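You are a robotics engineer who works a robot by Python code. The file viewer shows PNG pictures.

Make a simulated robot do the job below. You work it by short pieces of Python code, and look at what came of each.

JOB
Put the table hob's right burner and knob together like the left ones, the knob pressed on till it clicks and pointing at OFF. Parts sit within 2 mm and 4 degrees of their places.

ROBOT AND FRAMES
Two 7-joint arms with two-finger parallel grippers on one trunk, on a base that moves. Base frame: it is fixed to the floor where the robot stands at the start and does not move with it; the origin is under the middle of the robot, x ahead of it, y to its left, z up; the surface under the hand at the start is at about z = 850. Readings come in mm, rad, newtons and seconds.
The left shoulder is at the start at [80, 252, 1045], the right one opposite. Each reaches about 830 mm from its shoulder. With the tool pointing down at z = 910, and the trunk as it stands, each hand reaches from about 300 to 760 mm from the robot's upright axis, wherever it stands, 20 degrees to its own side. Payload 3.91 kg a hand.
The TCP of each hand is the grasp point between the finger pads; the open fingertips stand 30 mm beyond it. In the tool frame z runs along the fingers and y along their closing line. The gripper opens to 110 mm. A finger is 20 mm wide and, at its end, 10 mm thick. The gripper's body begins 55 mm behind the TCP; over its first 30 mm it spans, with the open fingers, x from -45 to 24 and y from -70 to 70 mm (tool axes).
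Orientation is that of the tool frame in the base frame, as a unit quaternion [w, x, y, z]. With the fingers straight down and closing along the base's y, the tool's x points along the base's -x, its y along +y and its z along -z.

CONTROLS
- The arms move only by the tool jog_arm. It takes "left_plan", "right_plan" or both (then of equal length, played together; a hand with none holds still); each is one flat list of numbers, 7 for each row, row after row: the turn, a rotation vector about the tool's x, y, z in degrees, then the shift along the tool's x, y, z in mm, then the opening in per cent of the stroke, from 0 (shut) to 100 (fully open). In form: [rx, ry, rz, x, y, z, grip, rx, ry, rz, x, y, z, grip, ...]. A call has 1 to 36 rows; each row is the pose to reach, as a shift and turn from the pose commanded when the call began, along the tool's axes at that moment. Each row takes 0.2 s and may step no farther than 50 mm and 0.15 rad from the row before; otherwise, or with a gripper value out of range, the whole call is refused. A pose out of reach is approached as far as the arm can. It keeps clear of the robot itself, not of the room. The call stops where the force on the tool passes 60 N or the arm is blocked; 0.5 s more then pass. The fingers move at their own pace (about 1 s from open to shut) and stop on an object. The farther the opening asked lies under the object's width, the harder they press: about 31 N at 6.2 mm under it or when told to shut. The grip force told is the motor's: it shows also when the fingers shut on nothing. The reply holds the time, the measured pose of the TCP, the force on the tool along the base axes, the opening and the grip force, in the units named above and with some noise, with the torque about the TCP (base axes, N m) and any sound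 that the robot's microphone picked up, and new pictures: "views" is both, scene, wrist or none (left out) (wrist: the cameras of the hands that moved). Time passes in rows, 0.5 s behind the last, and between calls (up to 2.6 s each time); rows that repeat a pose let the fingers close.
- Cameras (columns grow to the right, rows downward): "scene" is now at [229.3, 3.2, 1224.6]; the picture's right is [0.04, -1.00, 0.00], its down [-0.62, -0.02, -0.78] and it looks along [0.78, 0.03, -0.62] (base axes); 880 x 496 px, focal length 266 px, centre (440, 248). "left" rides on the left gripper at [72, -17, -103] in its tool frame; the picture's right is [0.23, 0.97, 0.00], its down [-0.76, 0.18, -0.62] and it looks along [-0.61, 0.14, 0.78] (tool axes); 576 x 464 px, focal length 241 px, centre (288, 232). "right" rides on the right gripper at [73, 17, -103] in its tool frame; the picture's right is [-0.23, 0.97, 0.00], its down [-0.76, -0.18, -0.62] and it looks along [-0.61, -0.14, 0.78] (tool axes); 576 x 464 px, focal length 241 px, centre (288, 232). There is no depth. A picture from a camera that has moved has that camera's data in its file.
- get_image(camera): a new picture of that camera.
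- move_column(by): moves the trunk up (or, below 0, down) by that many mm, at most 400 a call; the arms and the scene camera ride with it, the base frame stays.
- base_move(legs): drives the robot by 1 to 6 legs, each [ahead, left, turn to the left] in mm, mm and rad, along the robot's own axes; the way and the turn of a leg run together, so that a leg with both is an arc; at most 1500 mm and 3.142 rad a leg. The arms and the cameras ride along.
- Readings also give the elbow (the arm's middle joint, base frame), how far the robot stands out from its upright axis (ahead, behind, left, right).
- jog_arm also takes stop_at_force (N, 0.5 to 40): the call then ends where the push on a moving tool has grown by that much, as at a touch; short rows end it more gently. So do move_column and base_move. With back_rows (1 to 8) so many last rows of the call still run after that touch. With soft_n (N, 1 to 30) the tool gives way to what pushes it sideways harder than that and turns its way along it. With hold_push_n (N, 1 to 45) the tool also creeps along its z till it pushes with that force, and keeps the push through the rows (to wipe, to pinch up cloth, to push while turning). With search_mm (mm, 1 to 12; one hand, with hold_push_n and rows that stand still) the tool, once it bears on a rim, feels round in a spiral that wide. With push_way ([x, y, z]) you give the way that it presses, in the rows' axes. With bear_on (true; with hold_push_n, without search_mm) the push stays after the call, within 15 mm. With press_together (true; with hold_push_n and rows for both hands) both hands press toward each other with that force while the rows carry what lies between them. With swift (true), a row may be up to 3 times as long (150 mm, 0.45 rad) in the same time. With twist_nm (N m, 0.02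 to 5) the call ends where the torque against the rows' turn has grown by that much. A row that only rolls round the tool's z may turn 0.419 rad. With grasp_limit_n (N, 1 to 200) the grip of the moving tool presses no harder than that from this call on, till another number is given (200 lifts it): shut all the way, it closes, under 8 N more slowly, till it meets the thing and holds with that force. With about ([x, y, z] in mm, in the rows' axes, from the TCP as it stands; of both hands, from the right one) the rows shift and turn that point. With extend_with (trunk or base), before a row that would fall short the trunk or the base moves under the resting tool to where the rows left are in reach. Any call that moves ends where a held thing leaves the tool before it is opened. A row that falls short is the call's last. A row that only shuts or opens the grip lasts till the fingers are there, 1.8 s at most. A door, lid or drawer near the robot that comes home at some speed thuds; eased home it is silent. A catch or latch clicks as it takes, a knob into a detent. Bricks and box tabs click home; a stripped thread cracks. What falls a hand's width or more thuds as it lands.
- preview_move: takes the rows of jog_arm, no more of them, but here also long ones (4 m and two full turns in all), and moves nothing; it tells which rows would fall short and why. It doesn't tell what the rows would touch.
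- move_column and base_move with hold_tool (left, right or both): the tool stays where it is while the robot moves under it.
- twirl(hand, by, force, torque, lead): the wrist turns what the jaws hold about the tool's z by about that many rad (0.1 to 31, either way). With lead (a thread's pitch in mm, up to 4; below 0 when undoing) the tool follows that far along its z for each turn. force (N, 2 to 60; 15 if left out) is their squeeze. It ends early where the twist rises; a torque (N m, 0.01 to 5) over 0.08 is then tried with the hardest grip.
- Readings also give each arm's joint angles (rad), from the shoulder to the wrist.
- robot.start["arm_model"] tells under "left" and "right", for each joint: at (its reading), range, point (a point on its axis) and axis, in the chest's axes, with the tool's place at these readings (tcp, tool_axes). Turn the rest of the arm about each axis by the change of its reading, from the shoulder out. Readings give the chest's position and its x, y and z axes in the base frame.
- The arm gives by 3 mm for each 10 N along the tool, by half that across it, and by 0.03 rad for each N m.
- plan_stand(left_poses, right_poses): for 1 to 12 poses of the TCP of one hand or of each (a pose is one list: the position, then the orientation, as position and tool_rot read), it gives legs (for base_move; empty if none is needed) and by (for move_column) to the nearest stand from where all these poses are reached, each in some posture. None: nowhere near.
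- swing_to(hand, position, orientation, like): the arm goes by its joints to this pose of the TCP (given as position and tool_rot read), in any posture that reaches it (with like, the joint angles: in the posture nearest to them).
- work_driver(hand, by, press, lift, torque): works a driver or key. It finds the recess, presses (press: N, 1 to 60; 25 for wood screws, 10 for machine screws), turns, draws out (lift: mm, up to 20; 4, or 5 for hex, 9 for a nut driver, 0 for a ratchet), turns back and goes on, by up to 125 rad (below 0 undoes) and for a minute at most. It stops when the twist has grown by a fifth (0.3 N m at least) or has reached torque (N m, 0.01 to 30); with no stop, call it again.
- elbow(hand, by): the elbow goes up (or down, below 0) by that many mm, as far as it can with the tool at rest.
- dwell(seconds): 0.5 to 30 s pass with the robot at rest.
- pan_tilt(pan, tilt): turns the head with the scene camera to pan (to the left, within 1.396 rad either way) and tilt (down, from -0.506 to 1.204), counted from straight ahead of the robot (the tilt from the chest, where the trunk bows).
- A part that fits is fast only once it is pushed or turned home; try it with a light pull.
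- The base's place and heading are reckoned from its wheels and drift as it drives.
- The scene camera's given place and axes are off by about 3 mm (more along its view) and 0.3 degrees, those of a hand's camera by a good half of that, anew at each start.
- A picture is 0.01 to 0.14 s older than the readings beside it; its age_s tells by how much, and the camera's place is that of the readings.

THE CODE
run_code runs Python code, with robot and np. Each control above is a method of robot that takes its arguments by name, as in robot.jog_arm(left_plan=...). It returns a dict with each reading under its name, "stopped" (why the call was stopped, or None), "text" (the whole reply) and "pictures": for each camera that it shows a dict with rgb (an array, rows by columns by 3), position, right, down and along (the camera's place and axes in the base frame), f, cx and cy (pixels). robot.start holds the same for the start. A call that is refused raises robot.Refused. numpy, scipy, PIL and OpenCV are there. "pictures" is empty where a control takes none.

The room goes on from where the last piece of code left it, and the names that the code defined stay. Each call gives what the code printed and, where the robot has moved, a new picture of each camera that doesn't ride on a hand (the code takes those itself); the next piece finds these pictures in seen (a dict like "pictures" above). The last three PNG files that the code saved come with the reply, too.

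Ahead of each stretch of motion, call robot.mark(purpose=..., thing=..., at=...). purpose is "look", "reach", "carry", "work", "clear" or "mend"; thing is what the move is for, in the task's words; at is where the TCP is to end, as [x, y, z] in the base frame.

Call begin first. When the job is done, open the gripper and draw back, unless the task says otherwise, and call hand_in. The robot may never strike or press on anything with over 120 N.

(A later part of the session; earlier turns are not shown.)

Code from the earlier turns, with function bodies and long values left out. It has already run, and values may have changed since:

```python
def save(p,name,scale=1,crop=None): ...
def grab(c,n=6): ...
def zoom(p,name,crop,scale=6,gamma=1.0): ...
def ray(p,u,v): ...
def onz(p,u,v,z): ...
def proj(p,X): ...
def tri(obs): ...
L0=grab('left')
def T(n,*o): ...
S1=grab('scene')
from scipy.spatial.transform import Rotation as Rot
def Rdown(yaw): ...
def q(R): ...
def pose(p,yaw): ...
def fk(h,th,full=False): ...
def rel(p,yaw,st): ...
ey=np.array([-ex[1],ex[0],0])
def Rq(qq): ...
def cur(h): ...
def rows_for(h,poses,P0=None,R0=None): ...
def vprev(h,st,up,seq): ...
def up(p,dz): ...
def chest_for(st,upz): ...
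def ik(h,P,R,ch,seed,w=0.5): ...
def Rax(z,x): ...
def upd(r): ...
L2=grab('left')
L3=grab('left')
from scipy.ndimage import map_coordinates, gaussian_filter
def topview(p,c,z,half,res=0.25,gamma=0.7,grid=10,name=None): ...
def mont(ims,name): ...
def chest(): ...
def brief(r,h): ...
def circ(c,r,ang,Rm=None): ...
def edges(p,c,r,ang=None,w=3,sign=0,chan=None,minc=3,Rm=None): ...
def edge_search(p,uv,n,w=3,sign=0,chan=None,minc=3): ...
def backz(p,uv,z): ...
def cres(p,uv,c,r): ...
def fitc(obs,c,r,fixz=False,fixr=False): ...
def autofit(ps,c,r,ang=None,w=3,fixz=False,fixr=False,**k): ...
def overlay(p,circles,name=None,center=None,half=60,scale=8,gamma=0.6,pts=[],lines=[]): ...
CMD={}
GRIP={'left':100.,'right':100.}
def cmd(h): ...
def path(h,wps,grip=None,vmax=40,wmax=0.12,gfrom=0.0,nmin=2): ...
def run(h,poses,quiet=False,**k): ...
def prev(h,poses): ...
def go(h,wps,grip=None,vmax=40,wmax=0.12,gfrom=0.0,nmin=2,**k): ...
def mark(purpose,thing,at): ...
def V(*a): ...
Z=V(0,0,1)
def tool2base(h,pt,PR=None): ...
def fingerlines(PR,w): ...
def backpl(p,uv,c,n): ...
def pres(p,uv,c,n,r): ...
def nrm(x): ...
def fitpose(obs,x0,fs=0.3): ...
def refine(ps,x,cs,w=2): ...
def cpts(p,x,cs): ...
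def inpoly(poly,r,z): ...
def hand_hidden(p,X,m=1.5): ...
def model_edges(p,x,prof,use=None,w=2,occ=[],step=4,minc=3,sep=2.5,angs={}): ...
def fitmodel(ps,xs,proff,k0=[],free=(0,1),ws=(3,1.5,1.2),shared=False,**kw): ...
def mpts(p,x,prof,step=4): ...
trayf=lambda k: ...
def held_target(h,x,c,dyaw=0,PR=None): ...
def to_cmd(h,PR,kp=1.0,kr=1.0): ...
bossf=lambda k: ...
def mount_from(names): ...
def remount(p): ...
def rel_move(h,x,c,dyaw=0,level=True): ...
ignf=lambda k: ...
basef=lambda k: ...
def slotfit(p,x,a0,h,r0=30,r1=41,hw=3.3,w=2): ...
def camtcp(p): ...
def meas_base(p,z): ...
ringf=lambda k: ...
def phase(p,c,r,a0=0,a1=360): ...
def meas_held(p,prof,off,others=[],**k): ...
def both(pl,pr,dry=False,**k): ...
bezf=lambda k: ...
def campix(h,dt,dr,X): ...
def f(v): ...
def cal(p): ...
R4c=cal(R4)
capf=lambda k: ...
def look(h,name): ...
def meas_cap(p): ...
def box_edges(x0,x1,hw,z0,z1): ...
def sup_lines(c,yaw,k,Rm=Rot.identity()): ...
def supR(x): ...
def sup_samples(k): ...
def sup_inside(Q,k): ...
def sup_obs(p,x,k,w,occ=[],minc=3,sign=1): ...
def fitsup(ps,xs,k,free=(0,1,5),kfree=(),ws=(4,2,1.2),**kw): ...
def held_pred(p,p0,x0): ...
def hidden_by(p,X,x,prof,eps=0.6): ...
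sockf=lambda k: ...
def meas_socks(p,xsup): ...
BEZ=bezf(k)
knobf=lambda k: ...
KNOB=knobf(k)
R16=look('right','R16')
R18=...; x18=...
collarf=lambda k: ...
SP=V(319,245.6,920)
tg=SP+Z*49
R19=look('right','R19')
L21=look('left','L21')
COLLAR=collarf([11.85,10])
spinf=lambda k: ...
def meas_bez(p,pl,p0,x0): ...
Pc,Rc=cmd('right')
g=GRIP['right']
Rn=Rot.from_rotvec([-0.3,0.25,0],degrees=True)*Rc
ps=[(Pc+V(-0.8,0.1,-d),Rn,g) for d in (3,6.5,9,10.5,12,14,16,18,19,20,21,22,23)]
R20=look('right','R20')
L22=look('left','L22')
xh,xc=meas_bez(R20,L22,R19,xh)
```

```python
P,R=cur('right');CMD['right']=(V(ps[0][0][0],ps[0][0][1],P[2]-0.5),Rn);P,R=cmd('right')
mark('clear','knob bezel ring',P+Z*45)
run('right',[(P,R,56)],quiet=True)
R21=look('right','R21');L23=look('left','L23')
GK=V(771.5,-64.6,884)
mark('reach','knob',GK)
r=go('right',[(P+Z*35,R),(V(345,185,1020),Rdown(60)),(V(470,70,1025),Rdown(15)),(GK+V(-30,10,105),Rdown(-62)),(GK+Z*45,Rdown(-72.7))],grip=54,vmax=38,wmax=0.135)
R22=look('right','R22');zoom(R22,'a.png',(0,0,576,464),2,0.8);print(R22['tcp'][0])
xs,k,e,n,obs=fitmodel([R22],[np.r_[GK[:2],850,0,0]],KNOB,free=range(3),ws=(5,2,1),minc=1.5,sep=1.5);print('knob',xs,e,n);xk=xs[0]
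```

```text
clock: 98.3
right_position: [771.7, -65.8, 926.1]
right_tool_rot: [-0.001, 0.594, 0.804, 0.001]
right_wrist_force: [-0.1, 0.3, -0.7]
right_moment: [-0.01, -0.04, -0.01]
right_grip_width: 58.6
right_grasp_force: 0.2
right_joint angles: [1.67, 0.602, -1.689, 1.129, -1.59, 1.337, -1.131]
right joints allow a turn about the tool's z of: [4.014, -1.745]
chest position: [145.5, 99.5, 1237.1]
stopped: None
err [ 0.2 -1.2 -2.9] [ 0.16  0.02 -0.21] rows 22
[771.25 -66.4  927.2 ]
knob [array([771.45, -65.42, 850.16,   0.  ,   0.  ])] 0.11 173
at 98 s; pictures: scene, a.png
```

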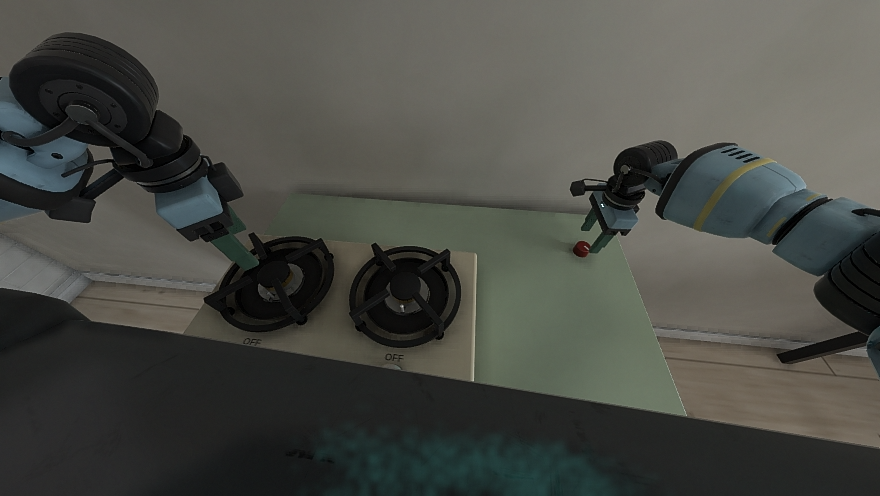

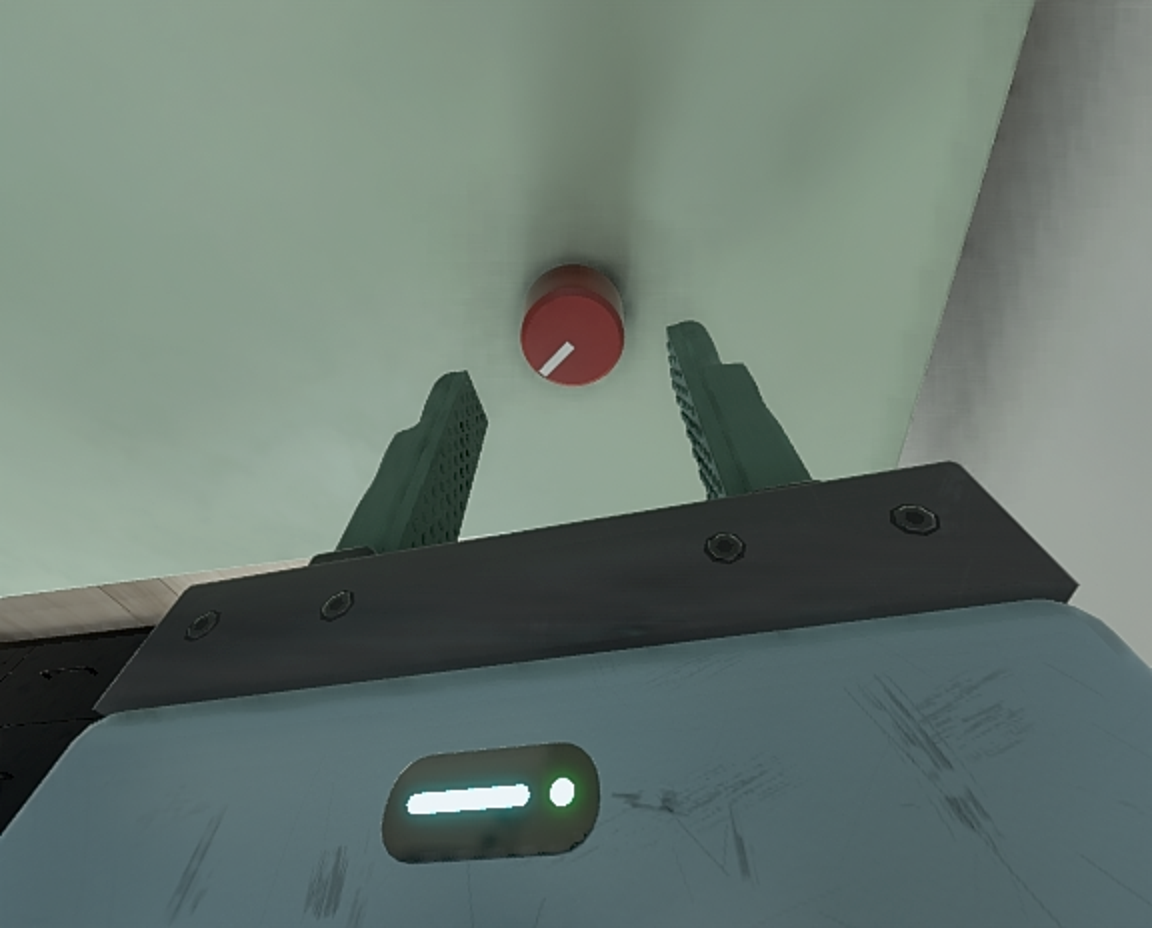

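```python
Pc,Rc=cmd('right');tg=V(Pc[0],Pc[1]+0.4,885.0)
r=go('right',[(tg,Rc)],vmax=14,stop_at_force=3)
if not r['stopped']:
    r=run('right',[(tg,Rc,18)]*2)
R23=look('right','R23');zoom(R23,'a.png',(215,115,355,255),8,0.8)
xs,k,e,n,obs=fitmodel([R23],[np.r_[R23['tcp'][0][:2],850,0,0]],KNOB,free=range(5),ws=(4,2,1),minc=1.5,sep=1.5);print(xs,e,n,R23['tcp'][0]);x23=xs[0]
def pointer(p,x,a0,h=24.1):
    Rm=nrm(x);n=Rm.apply(Z);c=x[:3]+n*h
    for it in range(3):
        u=Rm.apply([np.cos(np.radians(a0)),np.sin(np.radians(a0)),0]);v=np.cross(n,u)
        rr=np.linspace(3.5,14.5,30);ss=np.linspace(-4,4,81);X=c+rr[:,None,None]*u+ss[None,:,None]*v;uv=proj(p,X)
        g=map_coordinates(p['rgb'][...,1].astype(float),[uv[...,1]-.5,uv[...,0]-.5],order=3);g=np.clip(g-(g.min(1)+0.4*np.ptp(g,axis=1))[:,None],0,None)
        m=(g*ss).sum(1)/g.sum(1);sl,ic=np.polyfit(rr,m,1);a_line=a0+np.degrees(sl);a0+=np.degrees((m*rr).sum()/(rr*rr).sum())
    return round(a0,2),round(a_line,2)
print('pointer',pointer(R22,xk,-128.6),pointer(R23,x23,-128.6))
LK=SP+ey*260
for nm,p in [('L0',L0),('L2',L2),('S1',S1),('L3',L3)]:
    p=dict(p);p['tcp']=None;o=V(-3.5,-2,0) if nm=='S1' else V(2.5,1.5,0)
    xk0=np.r_[LK+o+Z*10,0,0]
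    xs,k,e,n,obs=fitmodel([p],[np.r_[LK+o,0,0]],BEZ,use=[1,2,3],ws=(4,2,1),minc=3,sep=1.5,occ=[(xk0,KNOB)]);b=xs[0]
    xs,k,e2,n2,obs=fitmodel([p],[b+[0,0,10,0,0]],KNOB,free=[2],ws=(3,2,1),minc=3,sep=1.5);print(nm,b[:3],e,n,'knob z',xs[0][2]-920,e2,n2,pointer(p,xs[0],14))
    if nm=='S1': overlay(p,[],'b.png',center=proj(p,LK+Z*15),half=35,scale=14,pts=mpts(p,b,BEZ)+mpts(p,xs[0],KNOB))
xs,k,e,n,obs=fitmodel([R21],[xh],BEZ,free=range(5),use=[1,2,3],ws=(3,2,1),minc=1.5,sep=1.5);b21=xs[0];print('bezel free',b21,e,n,R21['tcp'][0],R21['read'][0])
xs,k,e,n,obs=fitmodel([R21],[b21],lambda k:collarf([k[0],10]),[11.85],use=[3],ws=(2,1),minc=1.5,sep=1,angs={3:(150,330)});print('collar',xs[0]-b21,k,e,n)
xs,k,e,n,obs=fitmodel([R21],[b21],spinf,[3.2,22],ws=(2,1),minc=1.5,sep=1,step=10);print('spindle',xs[0]-b21,k,e,n)
overlay(R21,[],'c.png',center=(286,192),half=28,scale=18,pts=mpts(R21,xs[0],spinf(k),12)+mpts(R21,b21,BEZ));
```

```text
clock: 100.5
right_position: [771.3, -65.8, 884.0]
right_tool_rot: [-0.001, 0.593, 0.805, 0.001]
right_wrist_force: [0.3, 0.3, -0.1]
right_moment: [0.02, -0.03, -0.02]
right_grip_width: 58.6
right_grasp_force: 0.0
right_joint angles: [1.6, 0.565, -1.696, 1.058, -1.609, 1.271, -1.159]
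right joints allow a turn about the tool's z of: [4.189, -1.745]
chest position: [145.6, 99.5, 1237.1]
stopped: None
err [-0.2 -1.6 -1. ] [ 0.16  0.02 -0.05] rows 5
clock: 101.5
right_position: [771.3, -65.7, 884.0]
right_tool_rot: [-0.001, 0.593, 0.805, 0.001]
right_wrist_force: [-0.3, 0.0, 0.2]
right_mean force: [-0.09, -0.01, -0.13]
right_moment: [0.01, 0.04, 0.01]
right_grip_width: 35.4
right_grasp_force: 30.8
right_joint angles: [1.6, 0.565, -1.698, 1.058, -1.609, 1.271, -1.159]
right joints allow a turn about the tool's z of: [4.189, -1.745]
chest position: [145.6, 99.5, 1237.1]
stopped: None
err [-0.2 -1.5 -1. ] [ 0.16  0.02 -0.05] rows 2
[array([771.49, -64.61, 849.66,   0.68,   0.26])] 0.13 150 [771.79 -65.5  884.93]
pointer (np.float64(-127.97), np.float64(-128.75)) (np.float64(-126.94), np.float64(-128.22))
L0 [257.46 499.91 920.  ] 0.13 110 knob z 8.59198665431461 0.1 150 (np.float64(16.58), np.float64(14.26))
L2 [258.89 504.69 920.  ] 0.25 49 knob z -5.074703762615172 0.36 65 (np.float64(16.74), np.float64(12.93))
S1 [250.29 498.26 920.  ] 0.1 119 knob z 9.1141935903687 0.24 126 (np.float64(17.1), np.float64(11.79))
L3 [253.12 501.17 920.  ] 0.18 50 knob z -8.143074476338938 0.55 63 (np.float64(13.04), np.float64(13.04))
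bezel free [318.65 245.99 920.06  -0.05  -0.01] 0.13 161 [318.5  246.39 952.05] [318.8 246.1 952.3]
collar [-0.44  0.02  0.    0.    0.  ] [12.3] 0.09 39
spindle [-0.59 -0.08  0.    0.    0.  ] [ 2.99 22.93] 0.25 66
at 102 s; pictures: scene, a.png, b.png, c.png
```

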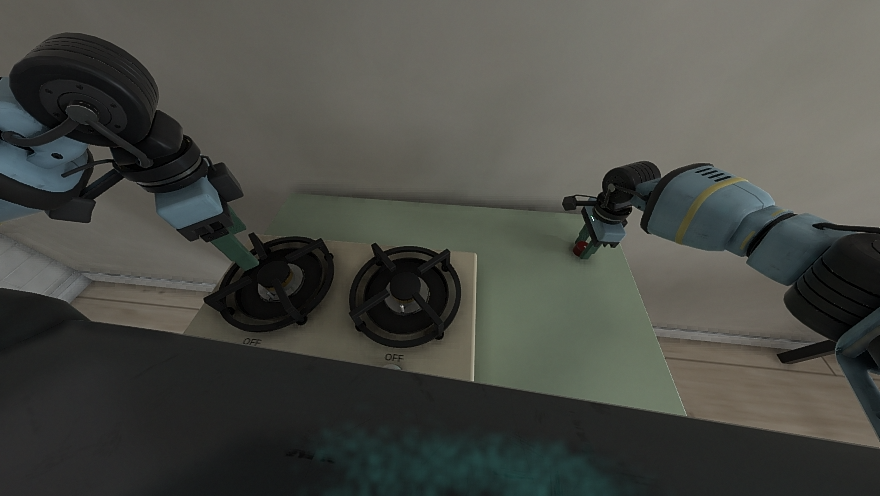

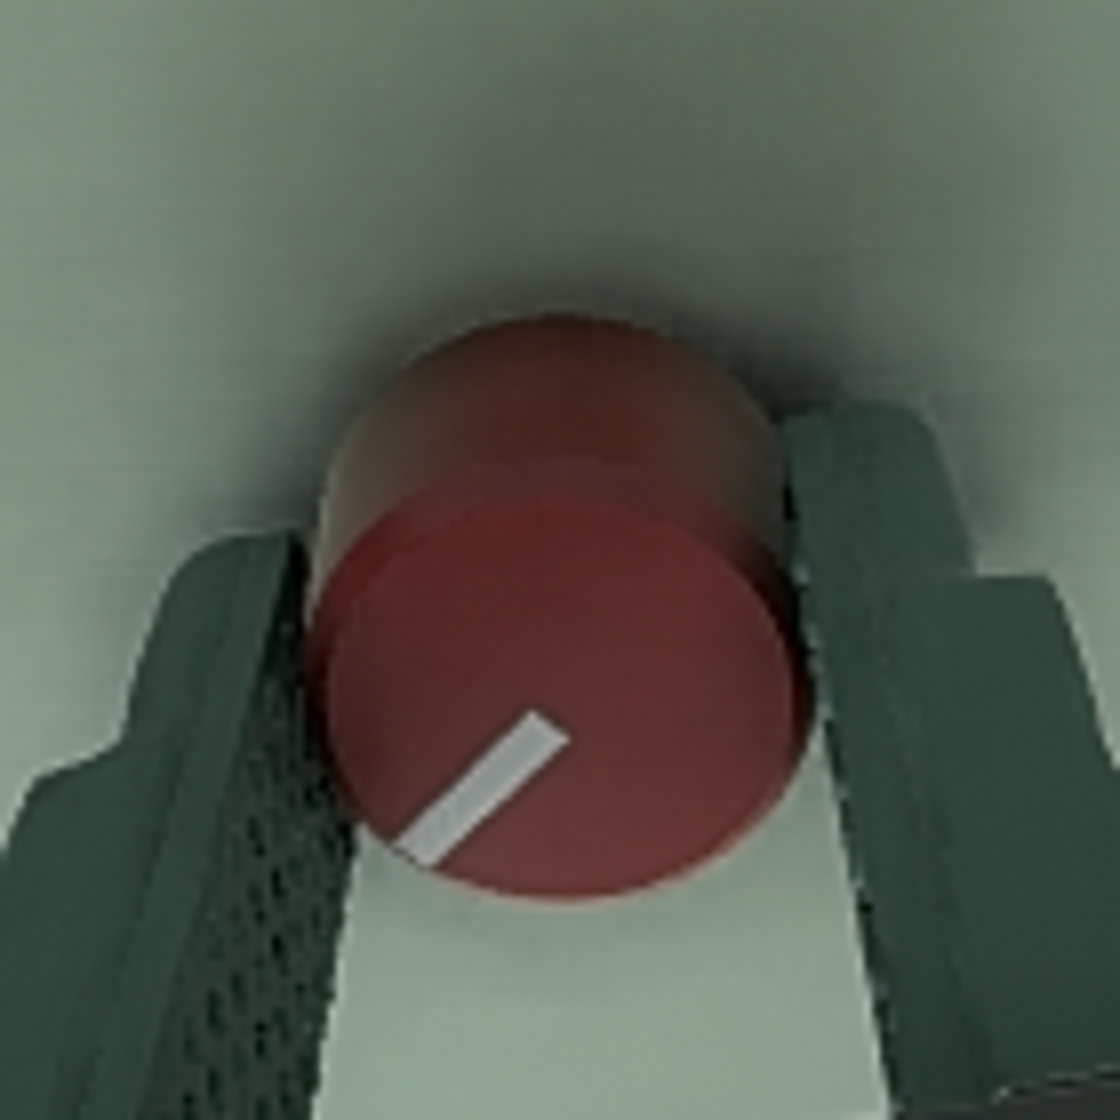

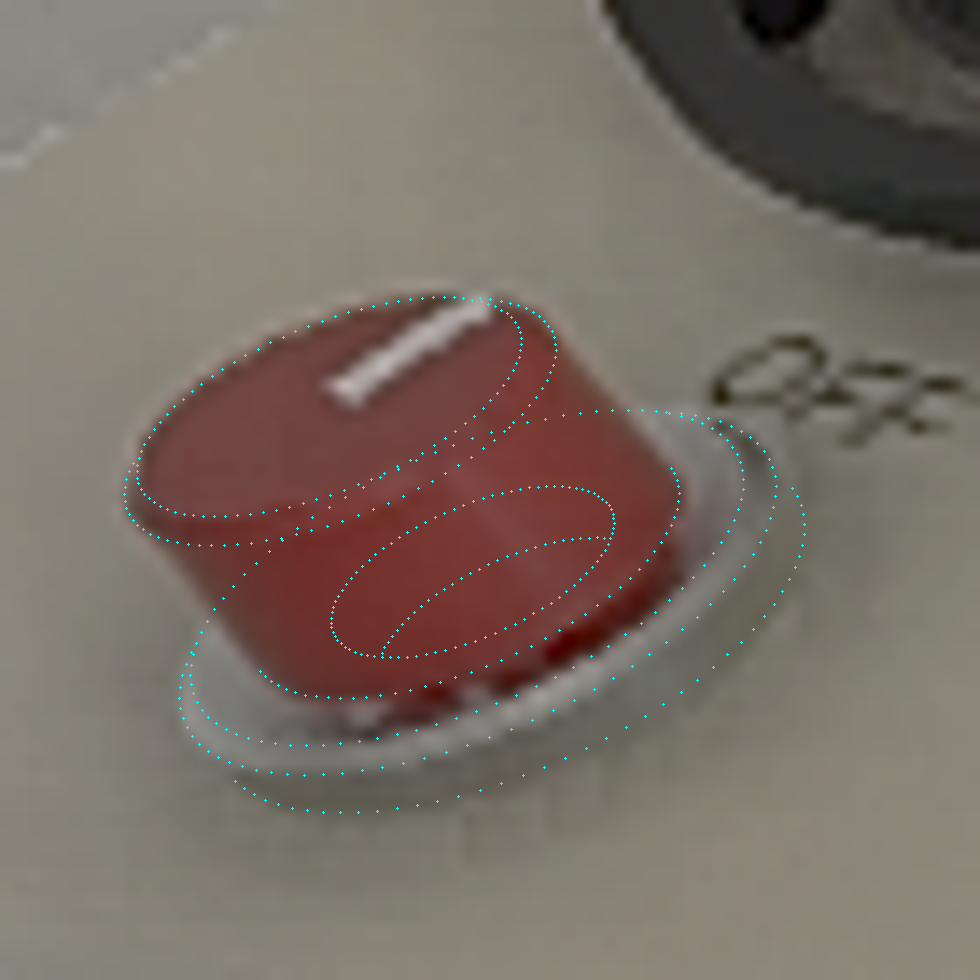

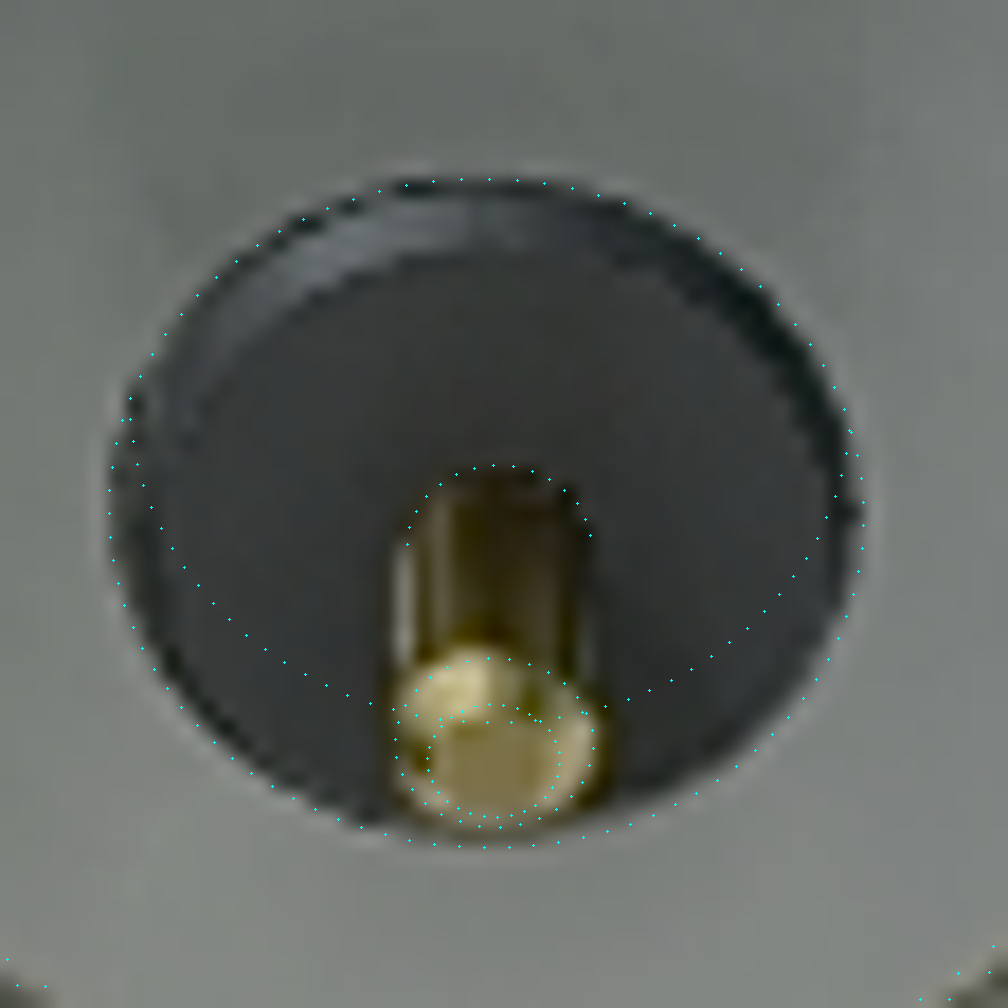

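```python
xs,k,e,n,obs=fitmodel([R23],[np.r_[x23[:3],0,0]],KNOB,free=range(3),ws=(2,1),minc=1.5,sep=1.5);x23=xs[0];print(x23,e,n,pointer(R23,x23,-128.5))
off=Rot.from_euler('z',142.5,degrees=True).apply(R23['tcp'][0]-x23[:3]);print(off)
Pc,Rc=cmd('right');Rk=Rot.from_rotvec([-0.3,0.2,0],degrees=True)*Rdown(69.8);tg=V(317.9+off[0],245.6+off[1],980.5)
mark('carry','knob',[318.5,245.8,975])
r=go('right',[(Pc+Z*35,Rc),(Pc+V(-60,15,118),Rdown(-55)),(V(455,75,1028),Rdown(25)),(V(335,195,1022),Rdown(63)),(tg+Z*18,Rk),(tg,Rk)],vmax=34,wmax=0.13)
R24=look('right','R24');L24=look('left','L24');print(R24['tcp'][0])
zoom(R24,'b.png',(215,95,355,235),8,0.7);zoom(L24,'c.png',(0,100,125,200),9,0.7)
def meas_knob(p,p0,x0):
    xs,k,e,n,obs=fitmodel([p],[held_pred(p,p0,x0)],KNOB,free=range(3),ws=(3,1.5,1),minc=1.5,sep=1.5);xh=xs[0];print('knob',xh,e,n,'pred',held_pred(p,p0,x0),'pointer',pointer(p,xh,14))
    z0=920+(p['tcp'][0][2]-p['read'][0][2])+0.2
    for fr in (range(3),range(2)):
        xs,k,e,n,obs=fitmodel([p],[np.r_[SP[:2],z0,0,0]],BEZ,free=fr,use=[1,2,3],ws=(4,2,1),minc=2,sep=1.5,occ=[(xh,[(r+1.2*(r>0),h) for r,h in KNOB])],step=2);xb=xs[0];print('bezel',xb,e,n,'knob-spindle',xh[:3]-xb[:3]+V(0.5,0,0))
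    return xh,xb
xh,xb=meas_knob(R24,R23,x23)
```

```text
[771.57 -64.93 849.47   0.     0.  ] 0.21 148 (np.float64(-126.66), np.float64(-128.38))
[ 0.17  0.59 35.46]
clock: 106.8
right_position: [318.1, 248.4, 980.7]
right_tool_rot: [-0.002, -0.571, 0.821, 0.0]
right_wrist_force: [-0.9, -0.8, -0.3]
right_moment: [0.03, 0.04, -0.03]
right_grip_width: 35.4
right_grasp_force: 30.7
right_joint angles: [1.766, -0.188, -1.742, 1.95, -1.669, 1.436, -2.007]
right joints allow a turn about the tool's z of: [5.061, -0.873]
chest position: [145.6, 99.6, 1239.7]
stopped: None
err [0.03 2.21 0.2 ] [ 0.17 -0.01 -0.16] rows 24
[318.31 247.78 979.15]
knob [317.98 247.09 944.28   0.06   0.06] 0.2 151 pred [318.11 247.22 943.69   0.06   0.06] pointer (np.float64(14.36), np.float64(16.22))
bezel [319.02 246.28 918.27   0.     0.  ] 0.15 202 knob-spindle [-0.54  0.81 26.  ]
bezel [318.95 246.21 918.65   0.     0.  ] 0.15 202 knob-spindle [-0.47  0.88 25.63]
at 107 s; pictures: scene, b.png, c.png
```

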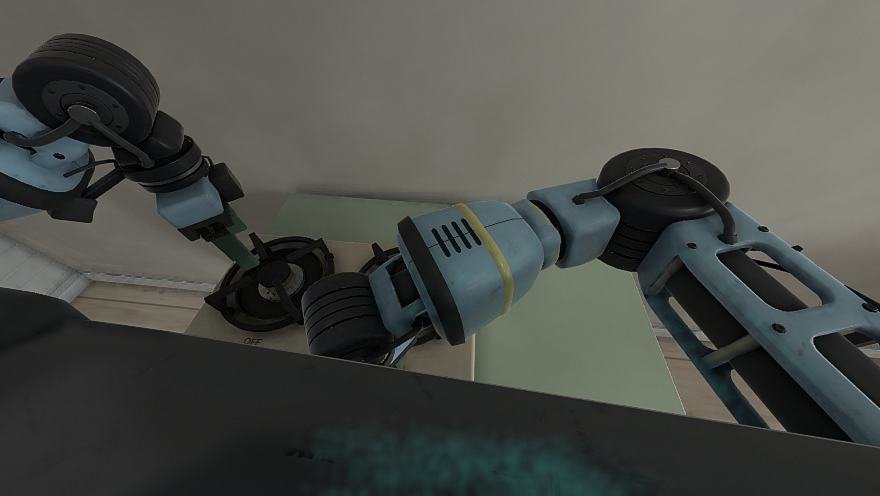

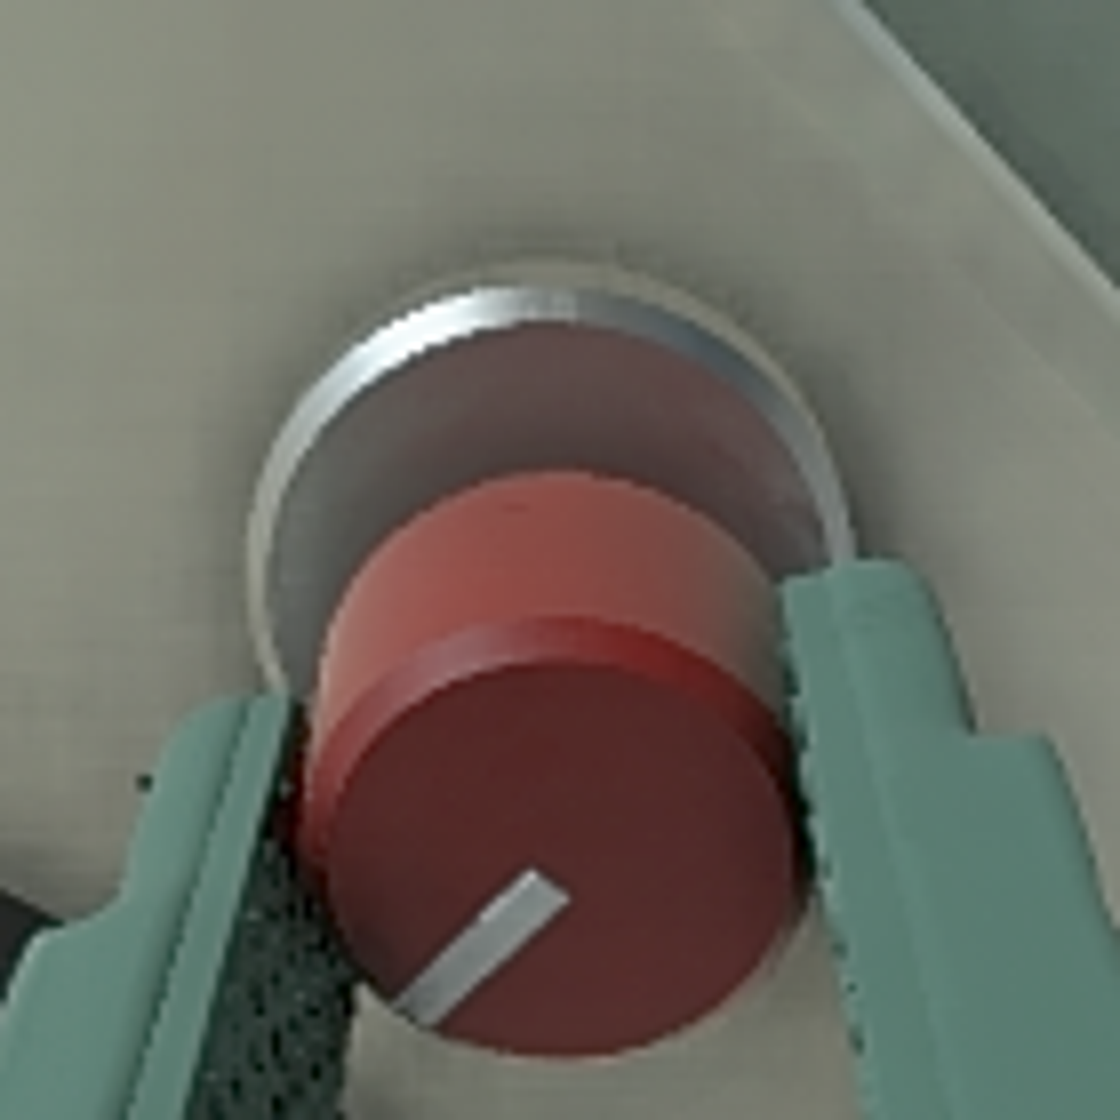

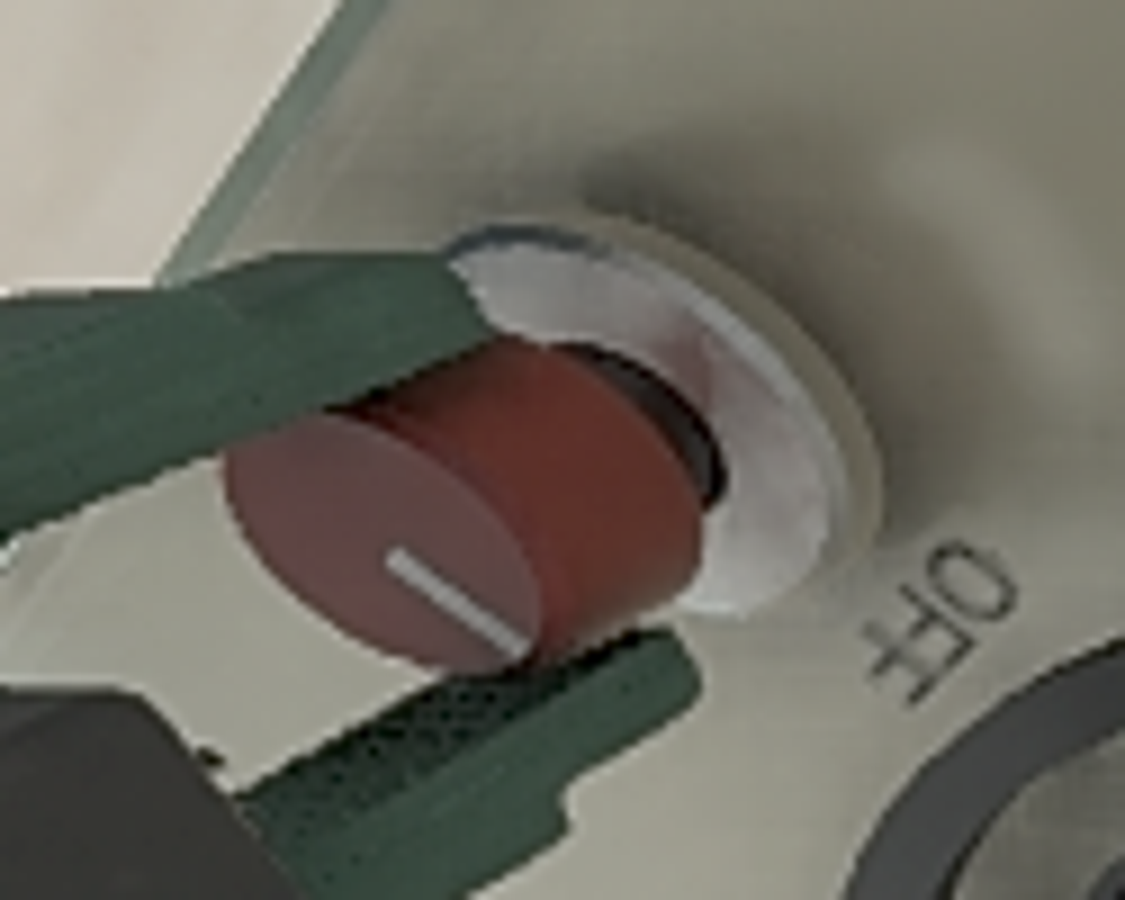

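```python
def redview(p):
    p=dict(p);a=p['rgb'].astype(float);return p
xs,k,e,n,obs=fitmodel([R4c,R16,R18,R22],[np.r_[771.2,-64.3,850,0,0],np.r_[772.4,-64.4,850,0,0],np.r_[772.5,-65,850,0,0],np.r_[771.45,-65.4,850,0,0]],knobf,[18.6,17.9,24,2],minc=1.5,sep=1.5,ws=(3,1.5,1));print(xs,k,e,n);KNOB=knobf(k);hk=k[2]
def pointer(p,x,a0,h=None):
    Rm=nrm(x);n=Rm.apply(Z);c=x[:3]+n*(hk+0.3)
    for it in range(3):
        u=Rm.apply([np.cos(np.radians(a0)),np.sin(np.radians(a0)),0]);v=np.cross(n,u)
        rr=np.linspace(3.5,13.5,30);ss=np.linspace(-2.8,2.8,57);X=c+rr[:,None,None]*u+ss[None,:,None]*v;uv=proj(p,X)
        g=map_coordinates(p['rgb'][...,1].astype(float),[uv[...,1]-.5,uv[...,0]-.5],order=3);g=np.clip((g-g.min(1)[:,None])/np.ptp(g,axis=1)[:,None]-0.25,0,0.5)
        m=(g*ss).sum(1)/g.sum(1);sl,ic=np.polyfit(rr,m,1);a_line=a0+np.degrees(sl);a0+=np.degrees((m*rr).sum()/(rr*rr).sum())
    return float(round(a0,2)),float(round(a_line,2))
for p,x in zip([R4c,R16,R18,R22],xs): print(pointer(p,x,-128))
xs,k,e,n,obs=fitmodel([R23],[x23],KNOB,free=range(5),ws=(2,1),minc=1.5,sep=1.5);x23=xs[0];print(x23,e,n,pointer(R23,x23,-128.5))
xh,xb=meas_knob(R24,R23,x23)
xs,k,e,n,obs=fitmodel([R24],[xh],KNOB,free=range(5),ws=(2,1),minc=1.5,sep=1.5);print('5dof',xs[0],e,n,pointer(R24,xs[0],14))
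xs,k,e,n,obs=fitmodel([L24],[np.r_[317.5,248,946,0,0]],KNOB,free=range(5),ws=(3,2,1),minc=1.5,sep=1.5);print('L',xs[0],e,n,pointer(L24,xs[0],14))
xs,k,e,n,obs=fitmodel([L24],[np.r_[317.5,248,946,0,0]],KNOB,ws=(3,2,1),minc=1.5,sep=1.5);print('L',xs[0],e,n,pointer(L24,xs[0],14))
xs,k,e,n,obs=fitmodel([L23],[np.r_[318.3,246.5,920,0,0]],BEZ,use=[1,2,3],ws=(3,2,1),minc=2,sep=1.5);print('L bezel',xs[0],e,n);bezL=xs[0]
```

```text
[array([771.25, -64.45, 850.  ,   0.  ,   0.  ]), array([772.47, -64.33, 850.  ,   0.  ,   0.  ]), array([772.23, -64.95, 850.  ,   0.  ,   0.  ]), array([771.46, -65.56, 850.  ,   0.  ,   0.  ])] [18.77 17.9  23.83  2.01] 0.1 580
(-127.79, -129.18)
(-127.31, -128.83)
(-127.49, -129.04)
(-128.3, -128.98)
[771.5  -64.78 849.6    0.53   0.24] 0.18 151 (-127.61, -128.46)
knob [318.   246.95 944.17  -0.5    0.19] 0.1 153 pred [318.07 247.06 943.82  -0.5    0.19] pointer (13.84, 14.89)
bezel [319.02 246.28 918.27   0.     0.  ] 0.15 202 knob-spindle [-0.52  0.67 25.9 ]
bezel [318.95 246.21 918.65   0.     0.  ] 0.15 202 knob-spindle [-0.45  0.74 25.53]
5dof [318.03 246.92 943.95  -0.8    0.21] 0.13 153 (13.99, 14.91)
L [317.43 248.93 945.17   0.34   0.33] 0.09 129 (11.25, 14.22)
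L [317.55 249.66 946.     0.     0.  ] 0.14 126 (11.87, 14.46)
L bezel [318.32 246.39 920.     0.     0.  ] 0.18 151
at 107 s; pictures: none, as the robot has not moved
```

```python
Pc,Rc=cmd('right');g=GRIP['right'];PK=Pc+V(0.3,-0.5,0);RK=Rc
ps=[(PK-Z*d,Rc,g) for d in (1.5,3,4,5,6,7.5,9,10.5,12,13,14,15,16,17,18)]
mark('carry','knob',[318.5,247,965])
r=run('right',ps,stop_at_force=6)
R25=look('right','R25');L25=look('left','L25');xh,xb=meas_knob(R25,R23,x23)
zoom(R25,'b.png',(215,95,355,235),8,0.7)
```

```text
clock: 110.6
right_position: [319.1, 246.6, 964.9]
right_tool_rot: [-0.002, -0.571, 0.821, 0.0]
right_wrist_force: [-1.2, 1.6, -0.1]
right_moment: [0.03, -0.01, 0.0]
right_grip_width: 35.4
right_grasp_force: 30.9
right_joint angles: [1.745, -0.188, -1.777, 1.943, -1.7, 1.415, -2.007]
right joints allow a turn about the tool's z of: [5.236, -0.873]
chest position: [145.6, 99.5, 1239.7]
heard: snap
stopped in row 15 (right hand): the force on the tool changed by as much as was asked; the commanded pose now lies on the row's line, as far along as the tool got
stopped: stopped in row 15 (right hand): the force on the tool changed by as much as was asked; the commanded pose now lies on the row's line, as far along as the tool got
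err [0.73 0.91 2.4 ] [ 0.17 -0.01 -0.16] rows 15
knob [317.9  245.34 930.15  -0.49   0.13] 0.1 153 pred [317.96 245.4  929.88  -0.49   0.13] pointer (13.59, 14.75)
bezel [318.41 245.67 920.2    0.     0.  ] 0.16 177 knob-spindle [-0.01 -0.32  9.96]
bezel [318.35 245.6  920.51   0.     0.  ] 0.17 177 knob-spindle [ 0.05 -0.26  9.64]
at 111 s; pictures: scene, b.png
```

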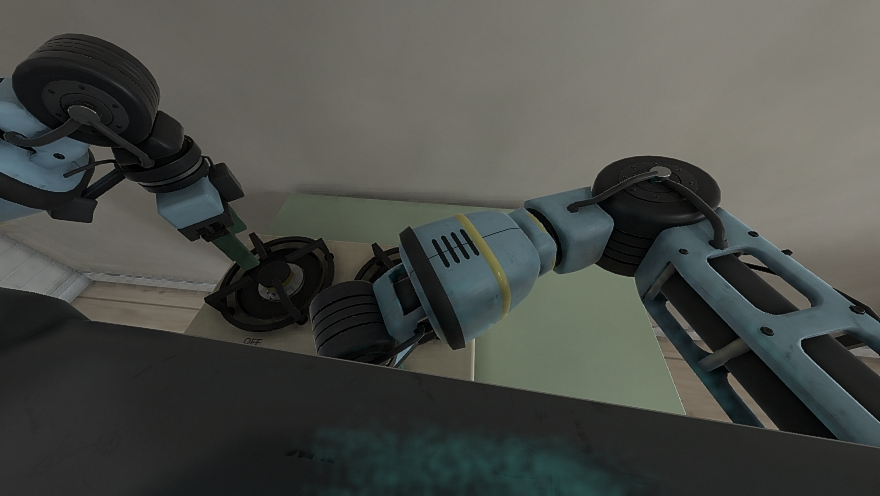

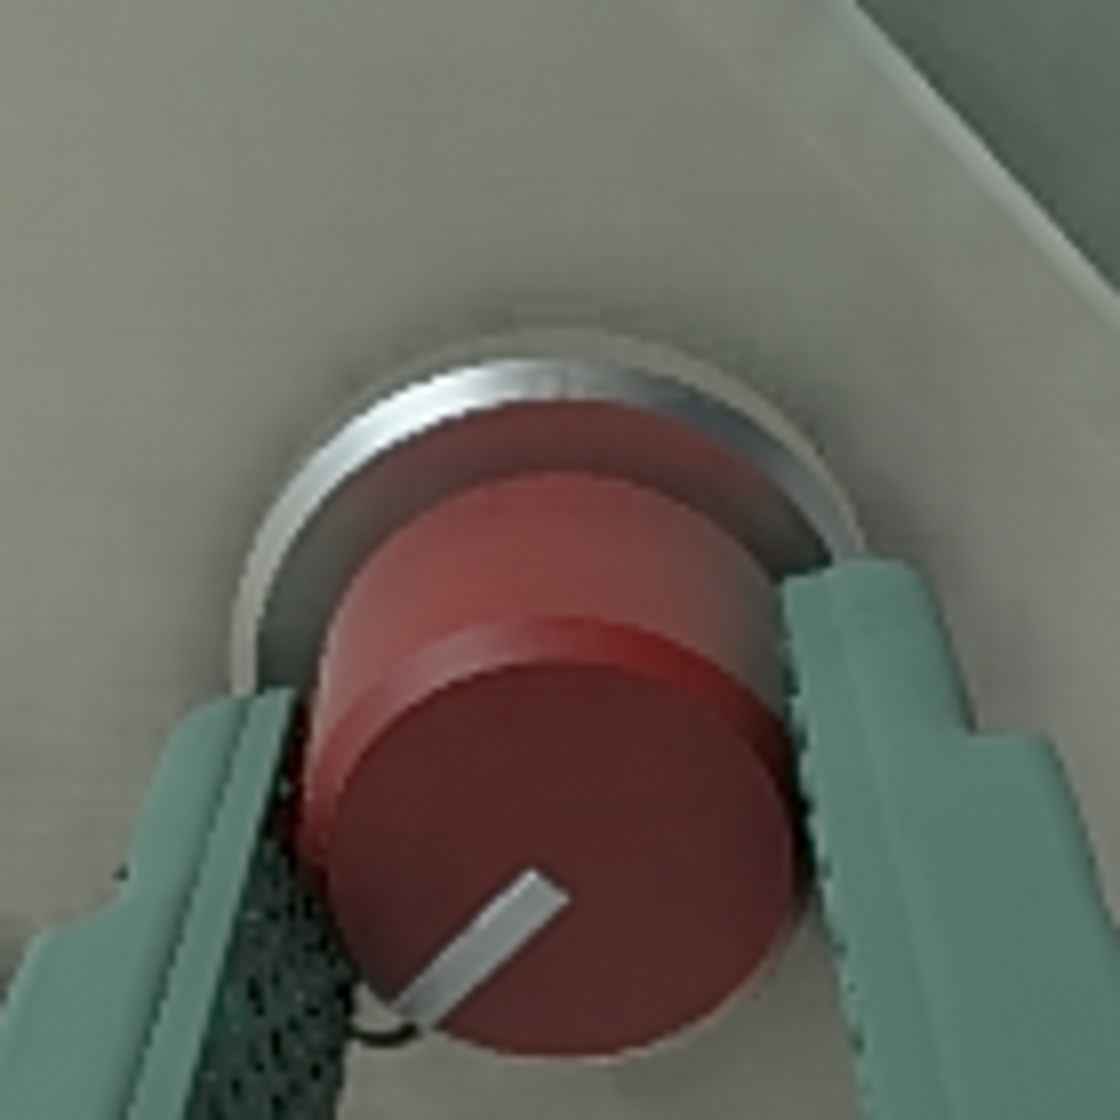

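```python
P,R=cur('right');CMD['right']=(V(PK[0],PK[1],P[2]),RK);Pc,Rc=cmd('right')
mark('work','knob (light pull to check that it holds)',Pc+Z*1)
r=run('right',[(Pc+Z*d,Rc,g) for d in (0.5,1,1.5,2,2.5,3,3.5,4)],stop_at_force=3)
R26=look('right','R26');L26=look('left','L26');xh,xb=meas_knob(R26,R23,x23)
for p in (L25,L26):
    xs,k,e,n,obs=fitmodel([p],[np.r_[317.8,247.5,930,0,0]],KNOB,free=[0,2],ws=(3,2,1),minc=1.5,sep=1.5);print('L',xs[0],e,n,pointer(p,xs[0],14))
```

```text
clock: 111.7
right_position: [319.1, 246.6, 964.9]
right_tool_rot: [-0.002, -0.57, 0.821, 0.001]
right_wrist_force: [-1.1, 2.5, -1.0]
right_moment: [-0.01, 0.0, -0.03]
right_grip_width: 35.4
right_grasp_force: 30.9
right_joint angles: [1.744, -0.187, -1.777, 1.944, -1.7, 1.414, -2.005]
right joints allow a turn about the tool's z of: [5.236, -0.873]
chest position: [145.6, 99.8, 1239.7]
stopped in row 3 (right hand): the force on the tool changed by as much as was asked; the commanded pose now lies on the row's line, as far along as the tool got
stopped: stopped in row 3 (right hand): the force on the tool changed by as much as was asked; the commanded pose now lies on the row's line, as far along as the tool got
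err [ 0.73  0.91 -4.  ] [ 0.26  0.05 -0.26] rows 8
knob [317.96 245.32 930.1   -0.46   0.16] 0.11 153 pred [318.01 245.37 929.89  -0.46   0.16] pointer (13.65, 14.8)
bezel [318.44 245.6  920.31   0.     0.  ] 0.15 177 knob-spindle [ 0.02 -0.28  9.79]
bezel [318.39 245.56 920.52   0.     0.  ] 0.16 177 knob-spindle [ 0.06 -0.24  9.58]
L [318.17 247.5  929.65   0.     0.  ] 0.16 128 (11.45, 13.41)
L [318.06 247.5  929.61   0.     0.  ] 0.13 126 (11.73, 13.58)
at 112 s; pictures: scene
```

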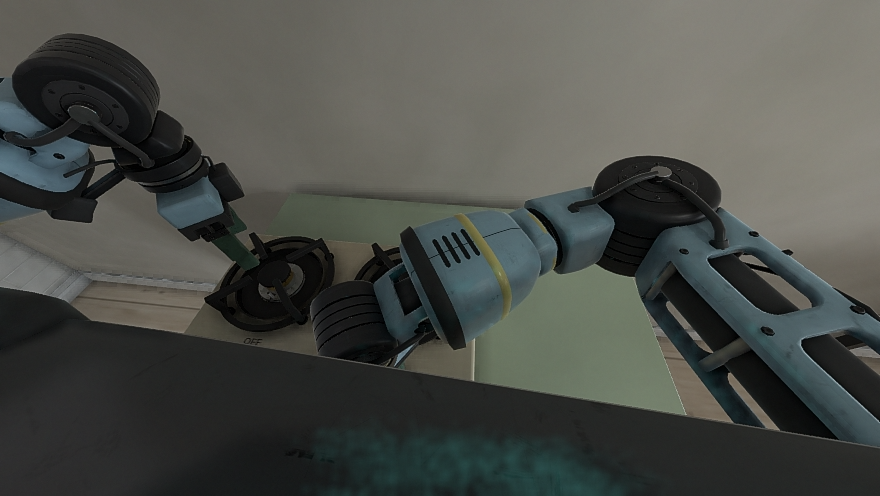

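```python
P,R=cur('right');CMD['right']=(V(PK[0],PK[1],P[2]),RK);Pc,Rc=cmd('right')
END=V(385,140,1090)
mark('clear','knob',END)
run('right',[(Pc,Rc,50)],quiet=True)
R27=look('right','R27')
r=go('right',[(Pc+Z*42,Rc),(V(340,210,1050),Rdown(66)),(END,Rdown(55))],grip=100,gfrom=0.45,vmax=30)
R28=look('right','R28');L28=look('left','L28');S28=look('scene','S28')
zoom(R28,'a.png',(0,0,576,330),3,0.6);zoom(L28,'b.png',(0,0,480,300),3,0.6);zoom(S28,'c.png',(190,220,490,380),5,0.6)
xs,k,e,n,obs=fitmodel([R27],[xh],KNOB,free=range(5),ws=(3,2,1),minc=1.5,sep=1.5);x=xs[0];print('knob free',x,e,n,pointer(R27,x,14))
xs,k,e,n,obs=fitmodel([R27],[xb],BEZ,free=range(3),use=[1,2,3],ws=(4,2,1),minc=2,sep=1.5,occ=[(x,[(r+1.2*(r>0),h) for r,h in KNOB])],step=2);print('knob-bezel',x[:3]-xs[0][:3])
xs,k,e,n,obs=fitmodel([L28],[np.r_[317.8,247.5,930,0,0]],KNOB,free=[0,2],ws=(3,2,1),minc=1.5,sep=1.5);print('L',xs[0],e,n,pointer(L28,xs[0],14))
```

```text
clock: 114.4
right_position: [384.2, 139.4, 1090.4]
right_tool_rot: [0.003, -0.461, 0.887, -0.001]
right_wrist_force: [-0.2, -0.3, -0.2]
right_moment: [-0.01, -0.02, -0.01]
right_grip_width: 110.2
right_grasp_force: 0.0
right_joint angles: [1.927, 0.23, -1.494, 2.246, -1.422, 1.581, -1.876]
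right joints allow a turn about the tool's z of: [5.236, -1.047]
chest position: [145.6, 99.4, 1239.7]
stopped: None
err [-0.8 -0.6  0.4] [ 0.06 -0.36 -0.08] rows 8
knob free [318.32 247.81 930.03   6.03   2.01] 0.24 121 (26.5, 14.03)
knob-bezel [-0.74  0.22 10.33]
L [318.05 247.5  929.72   0.     0.  ] 0.13 173 (11.87, 13.58)
at 114 s; pictures: scene, a.png, b.png, c.png
```

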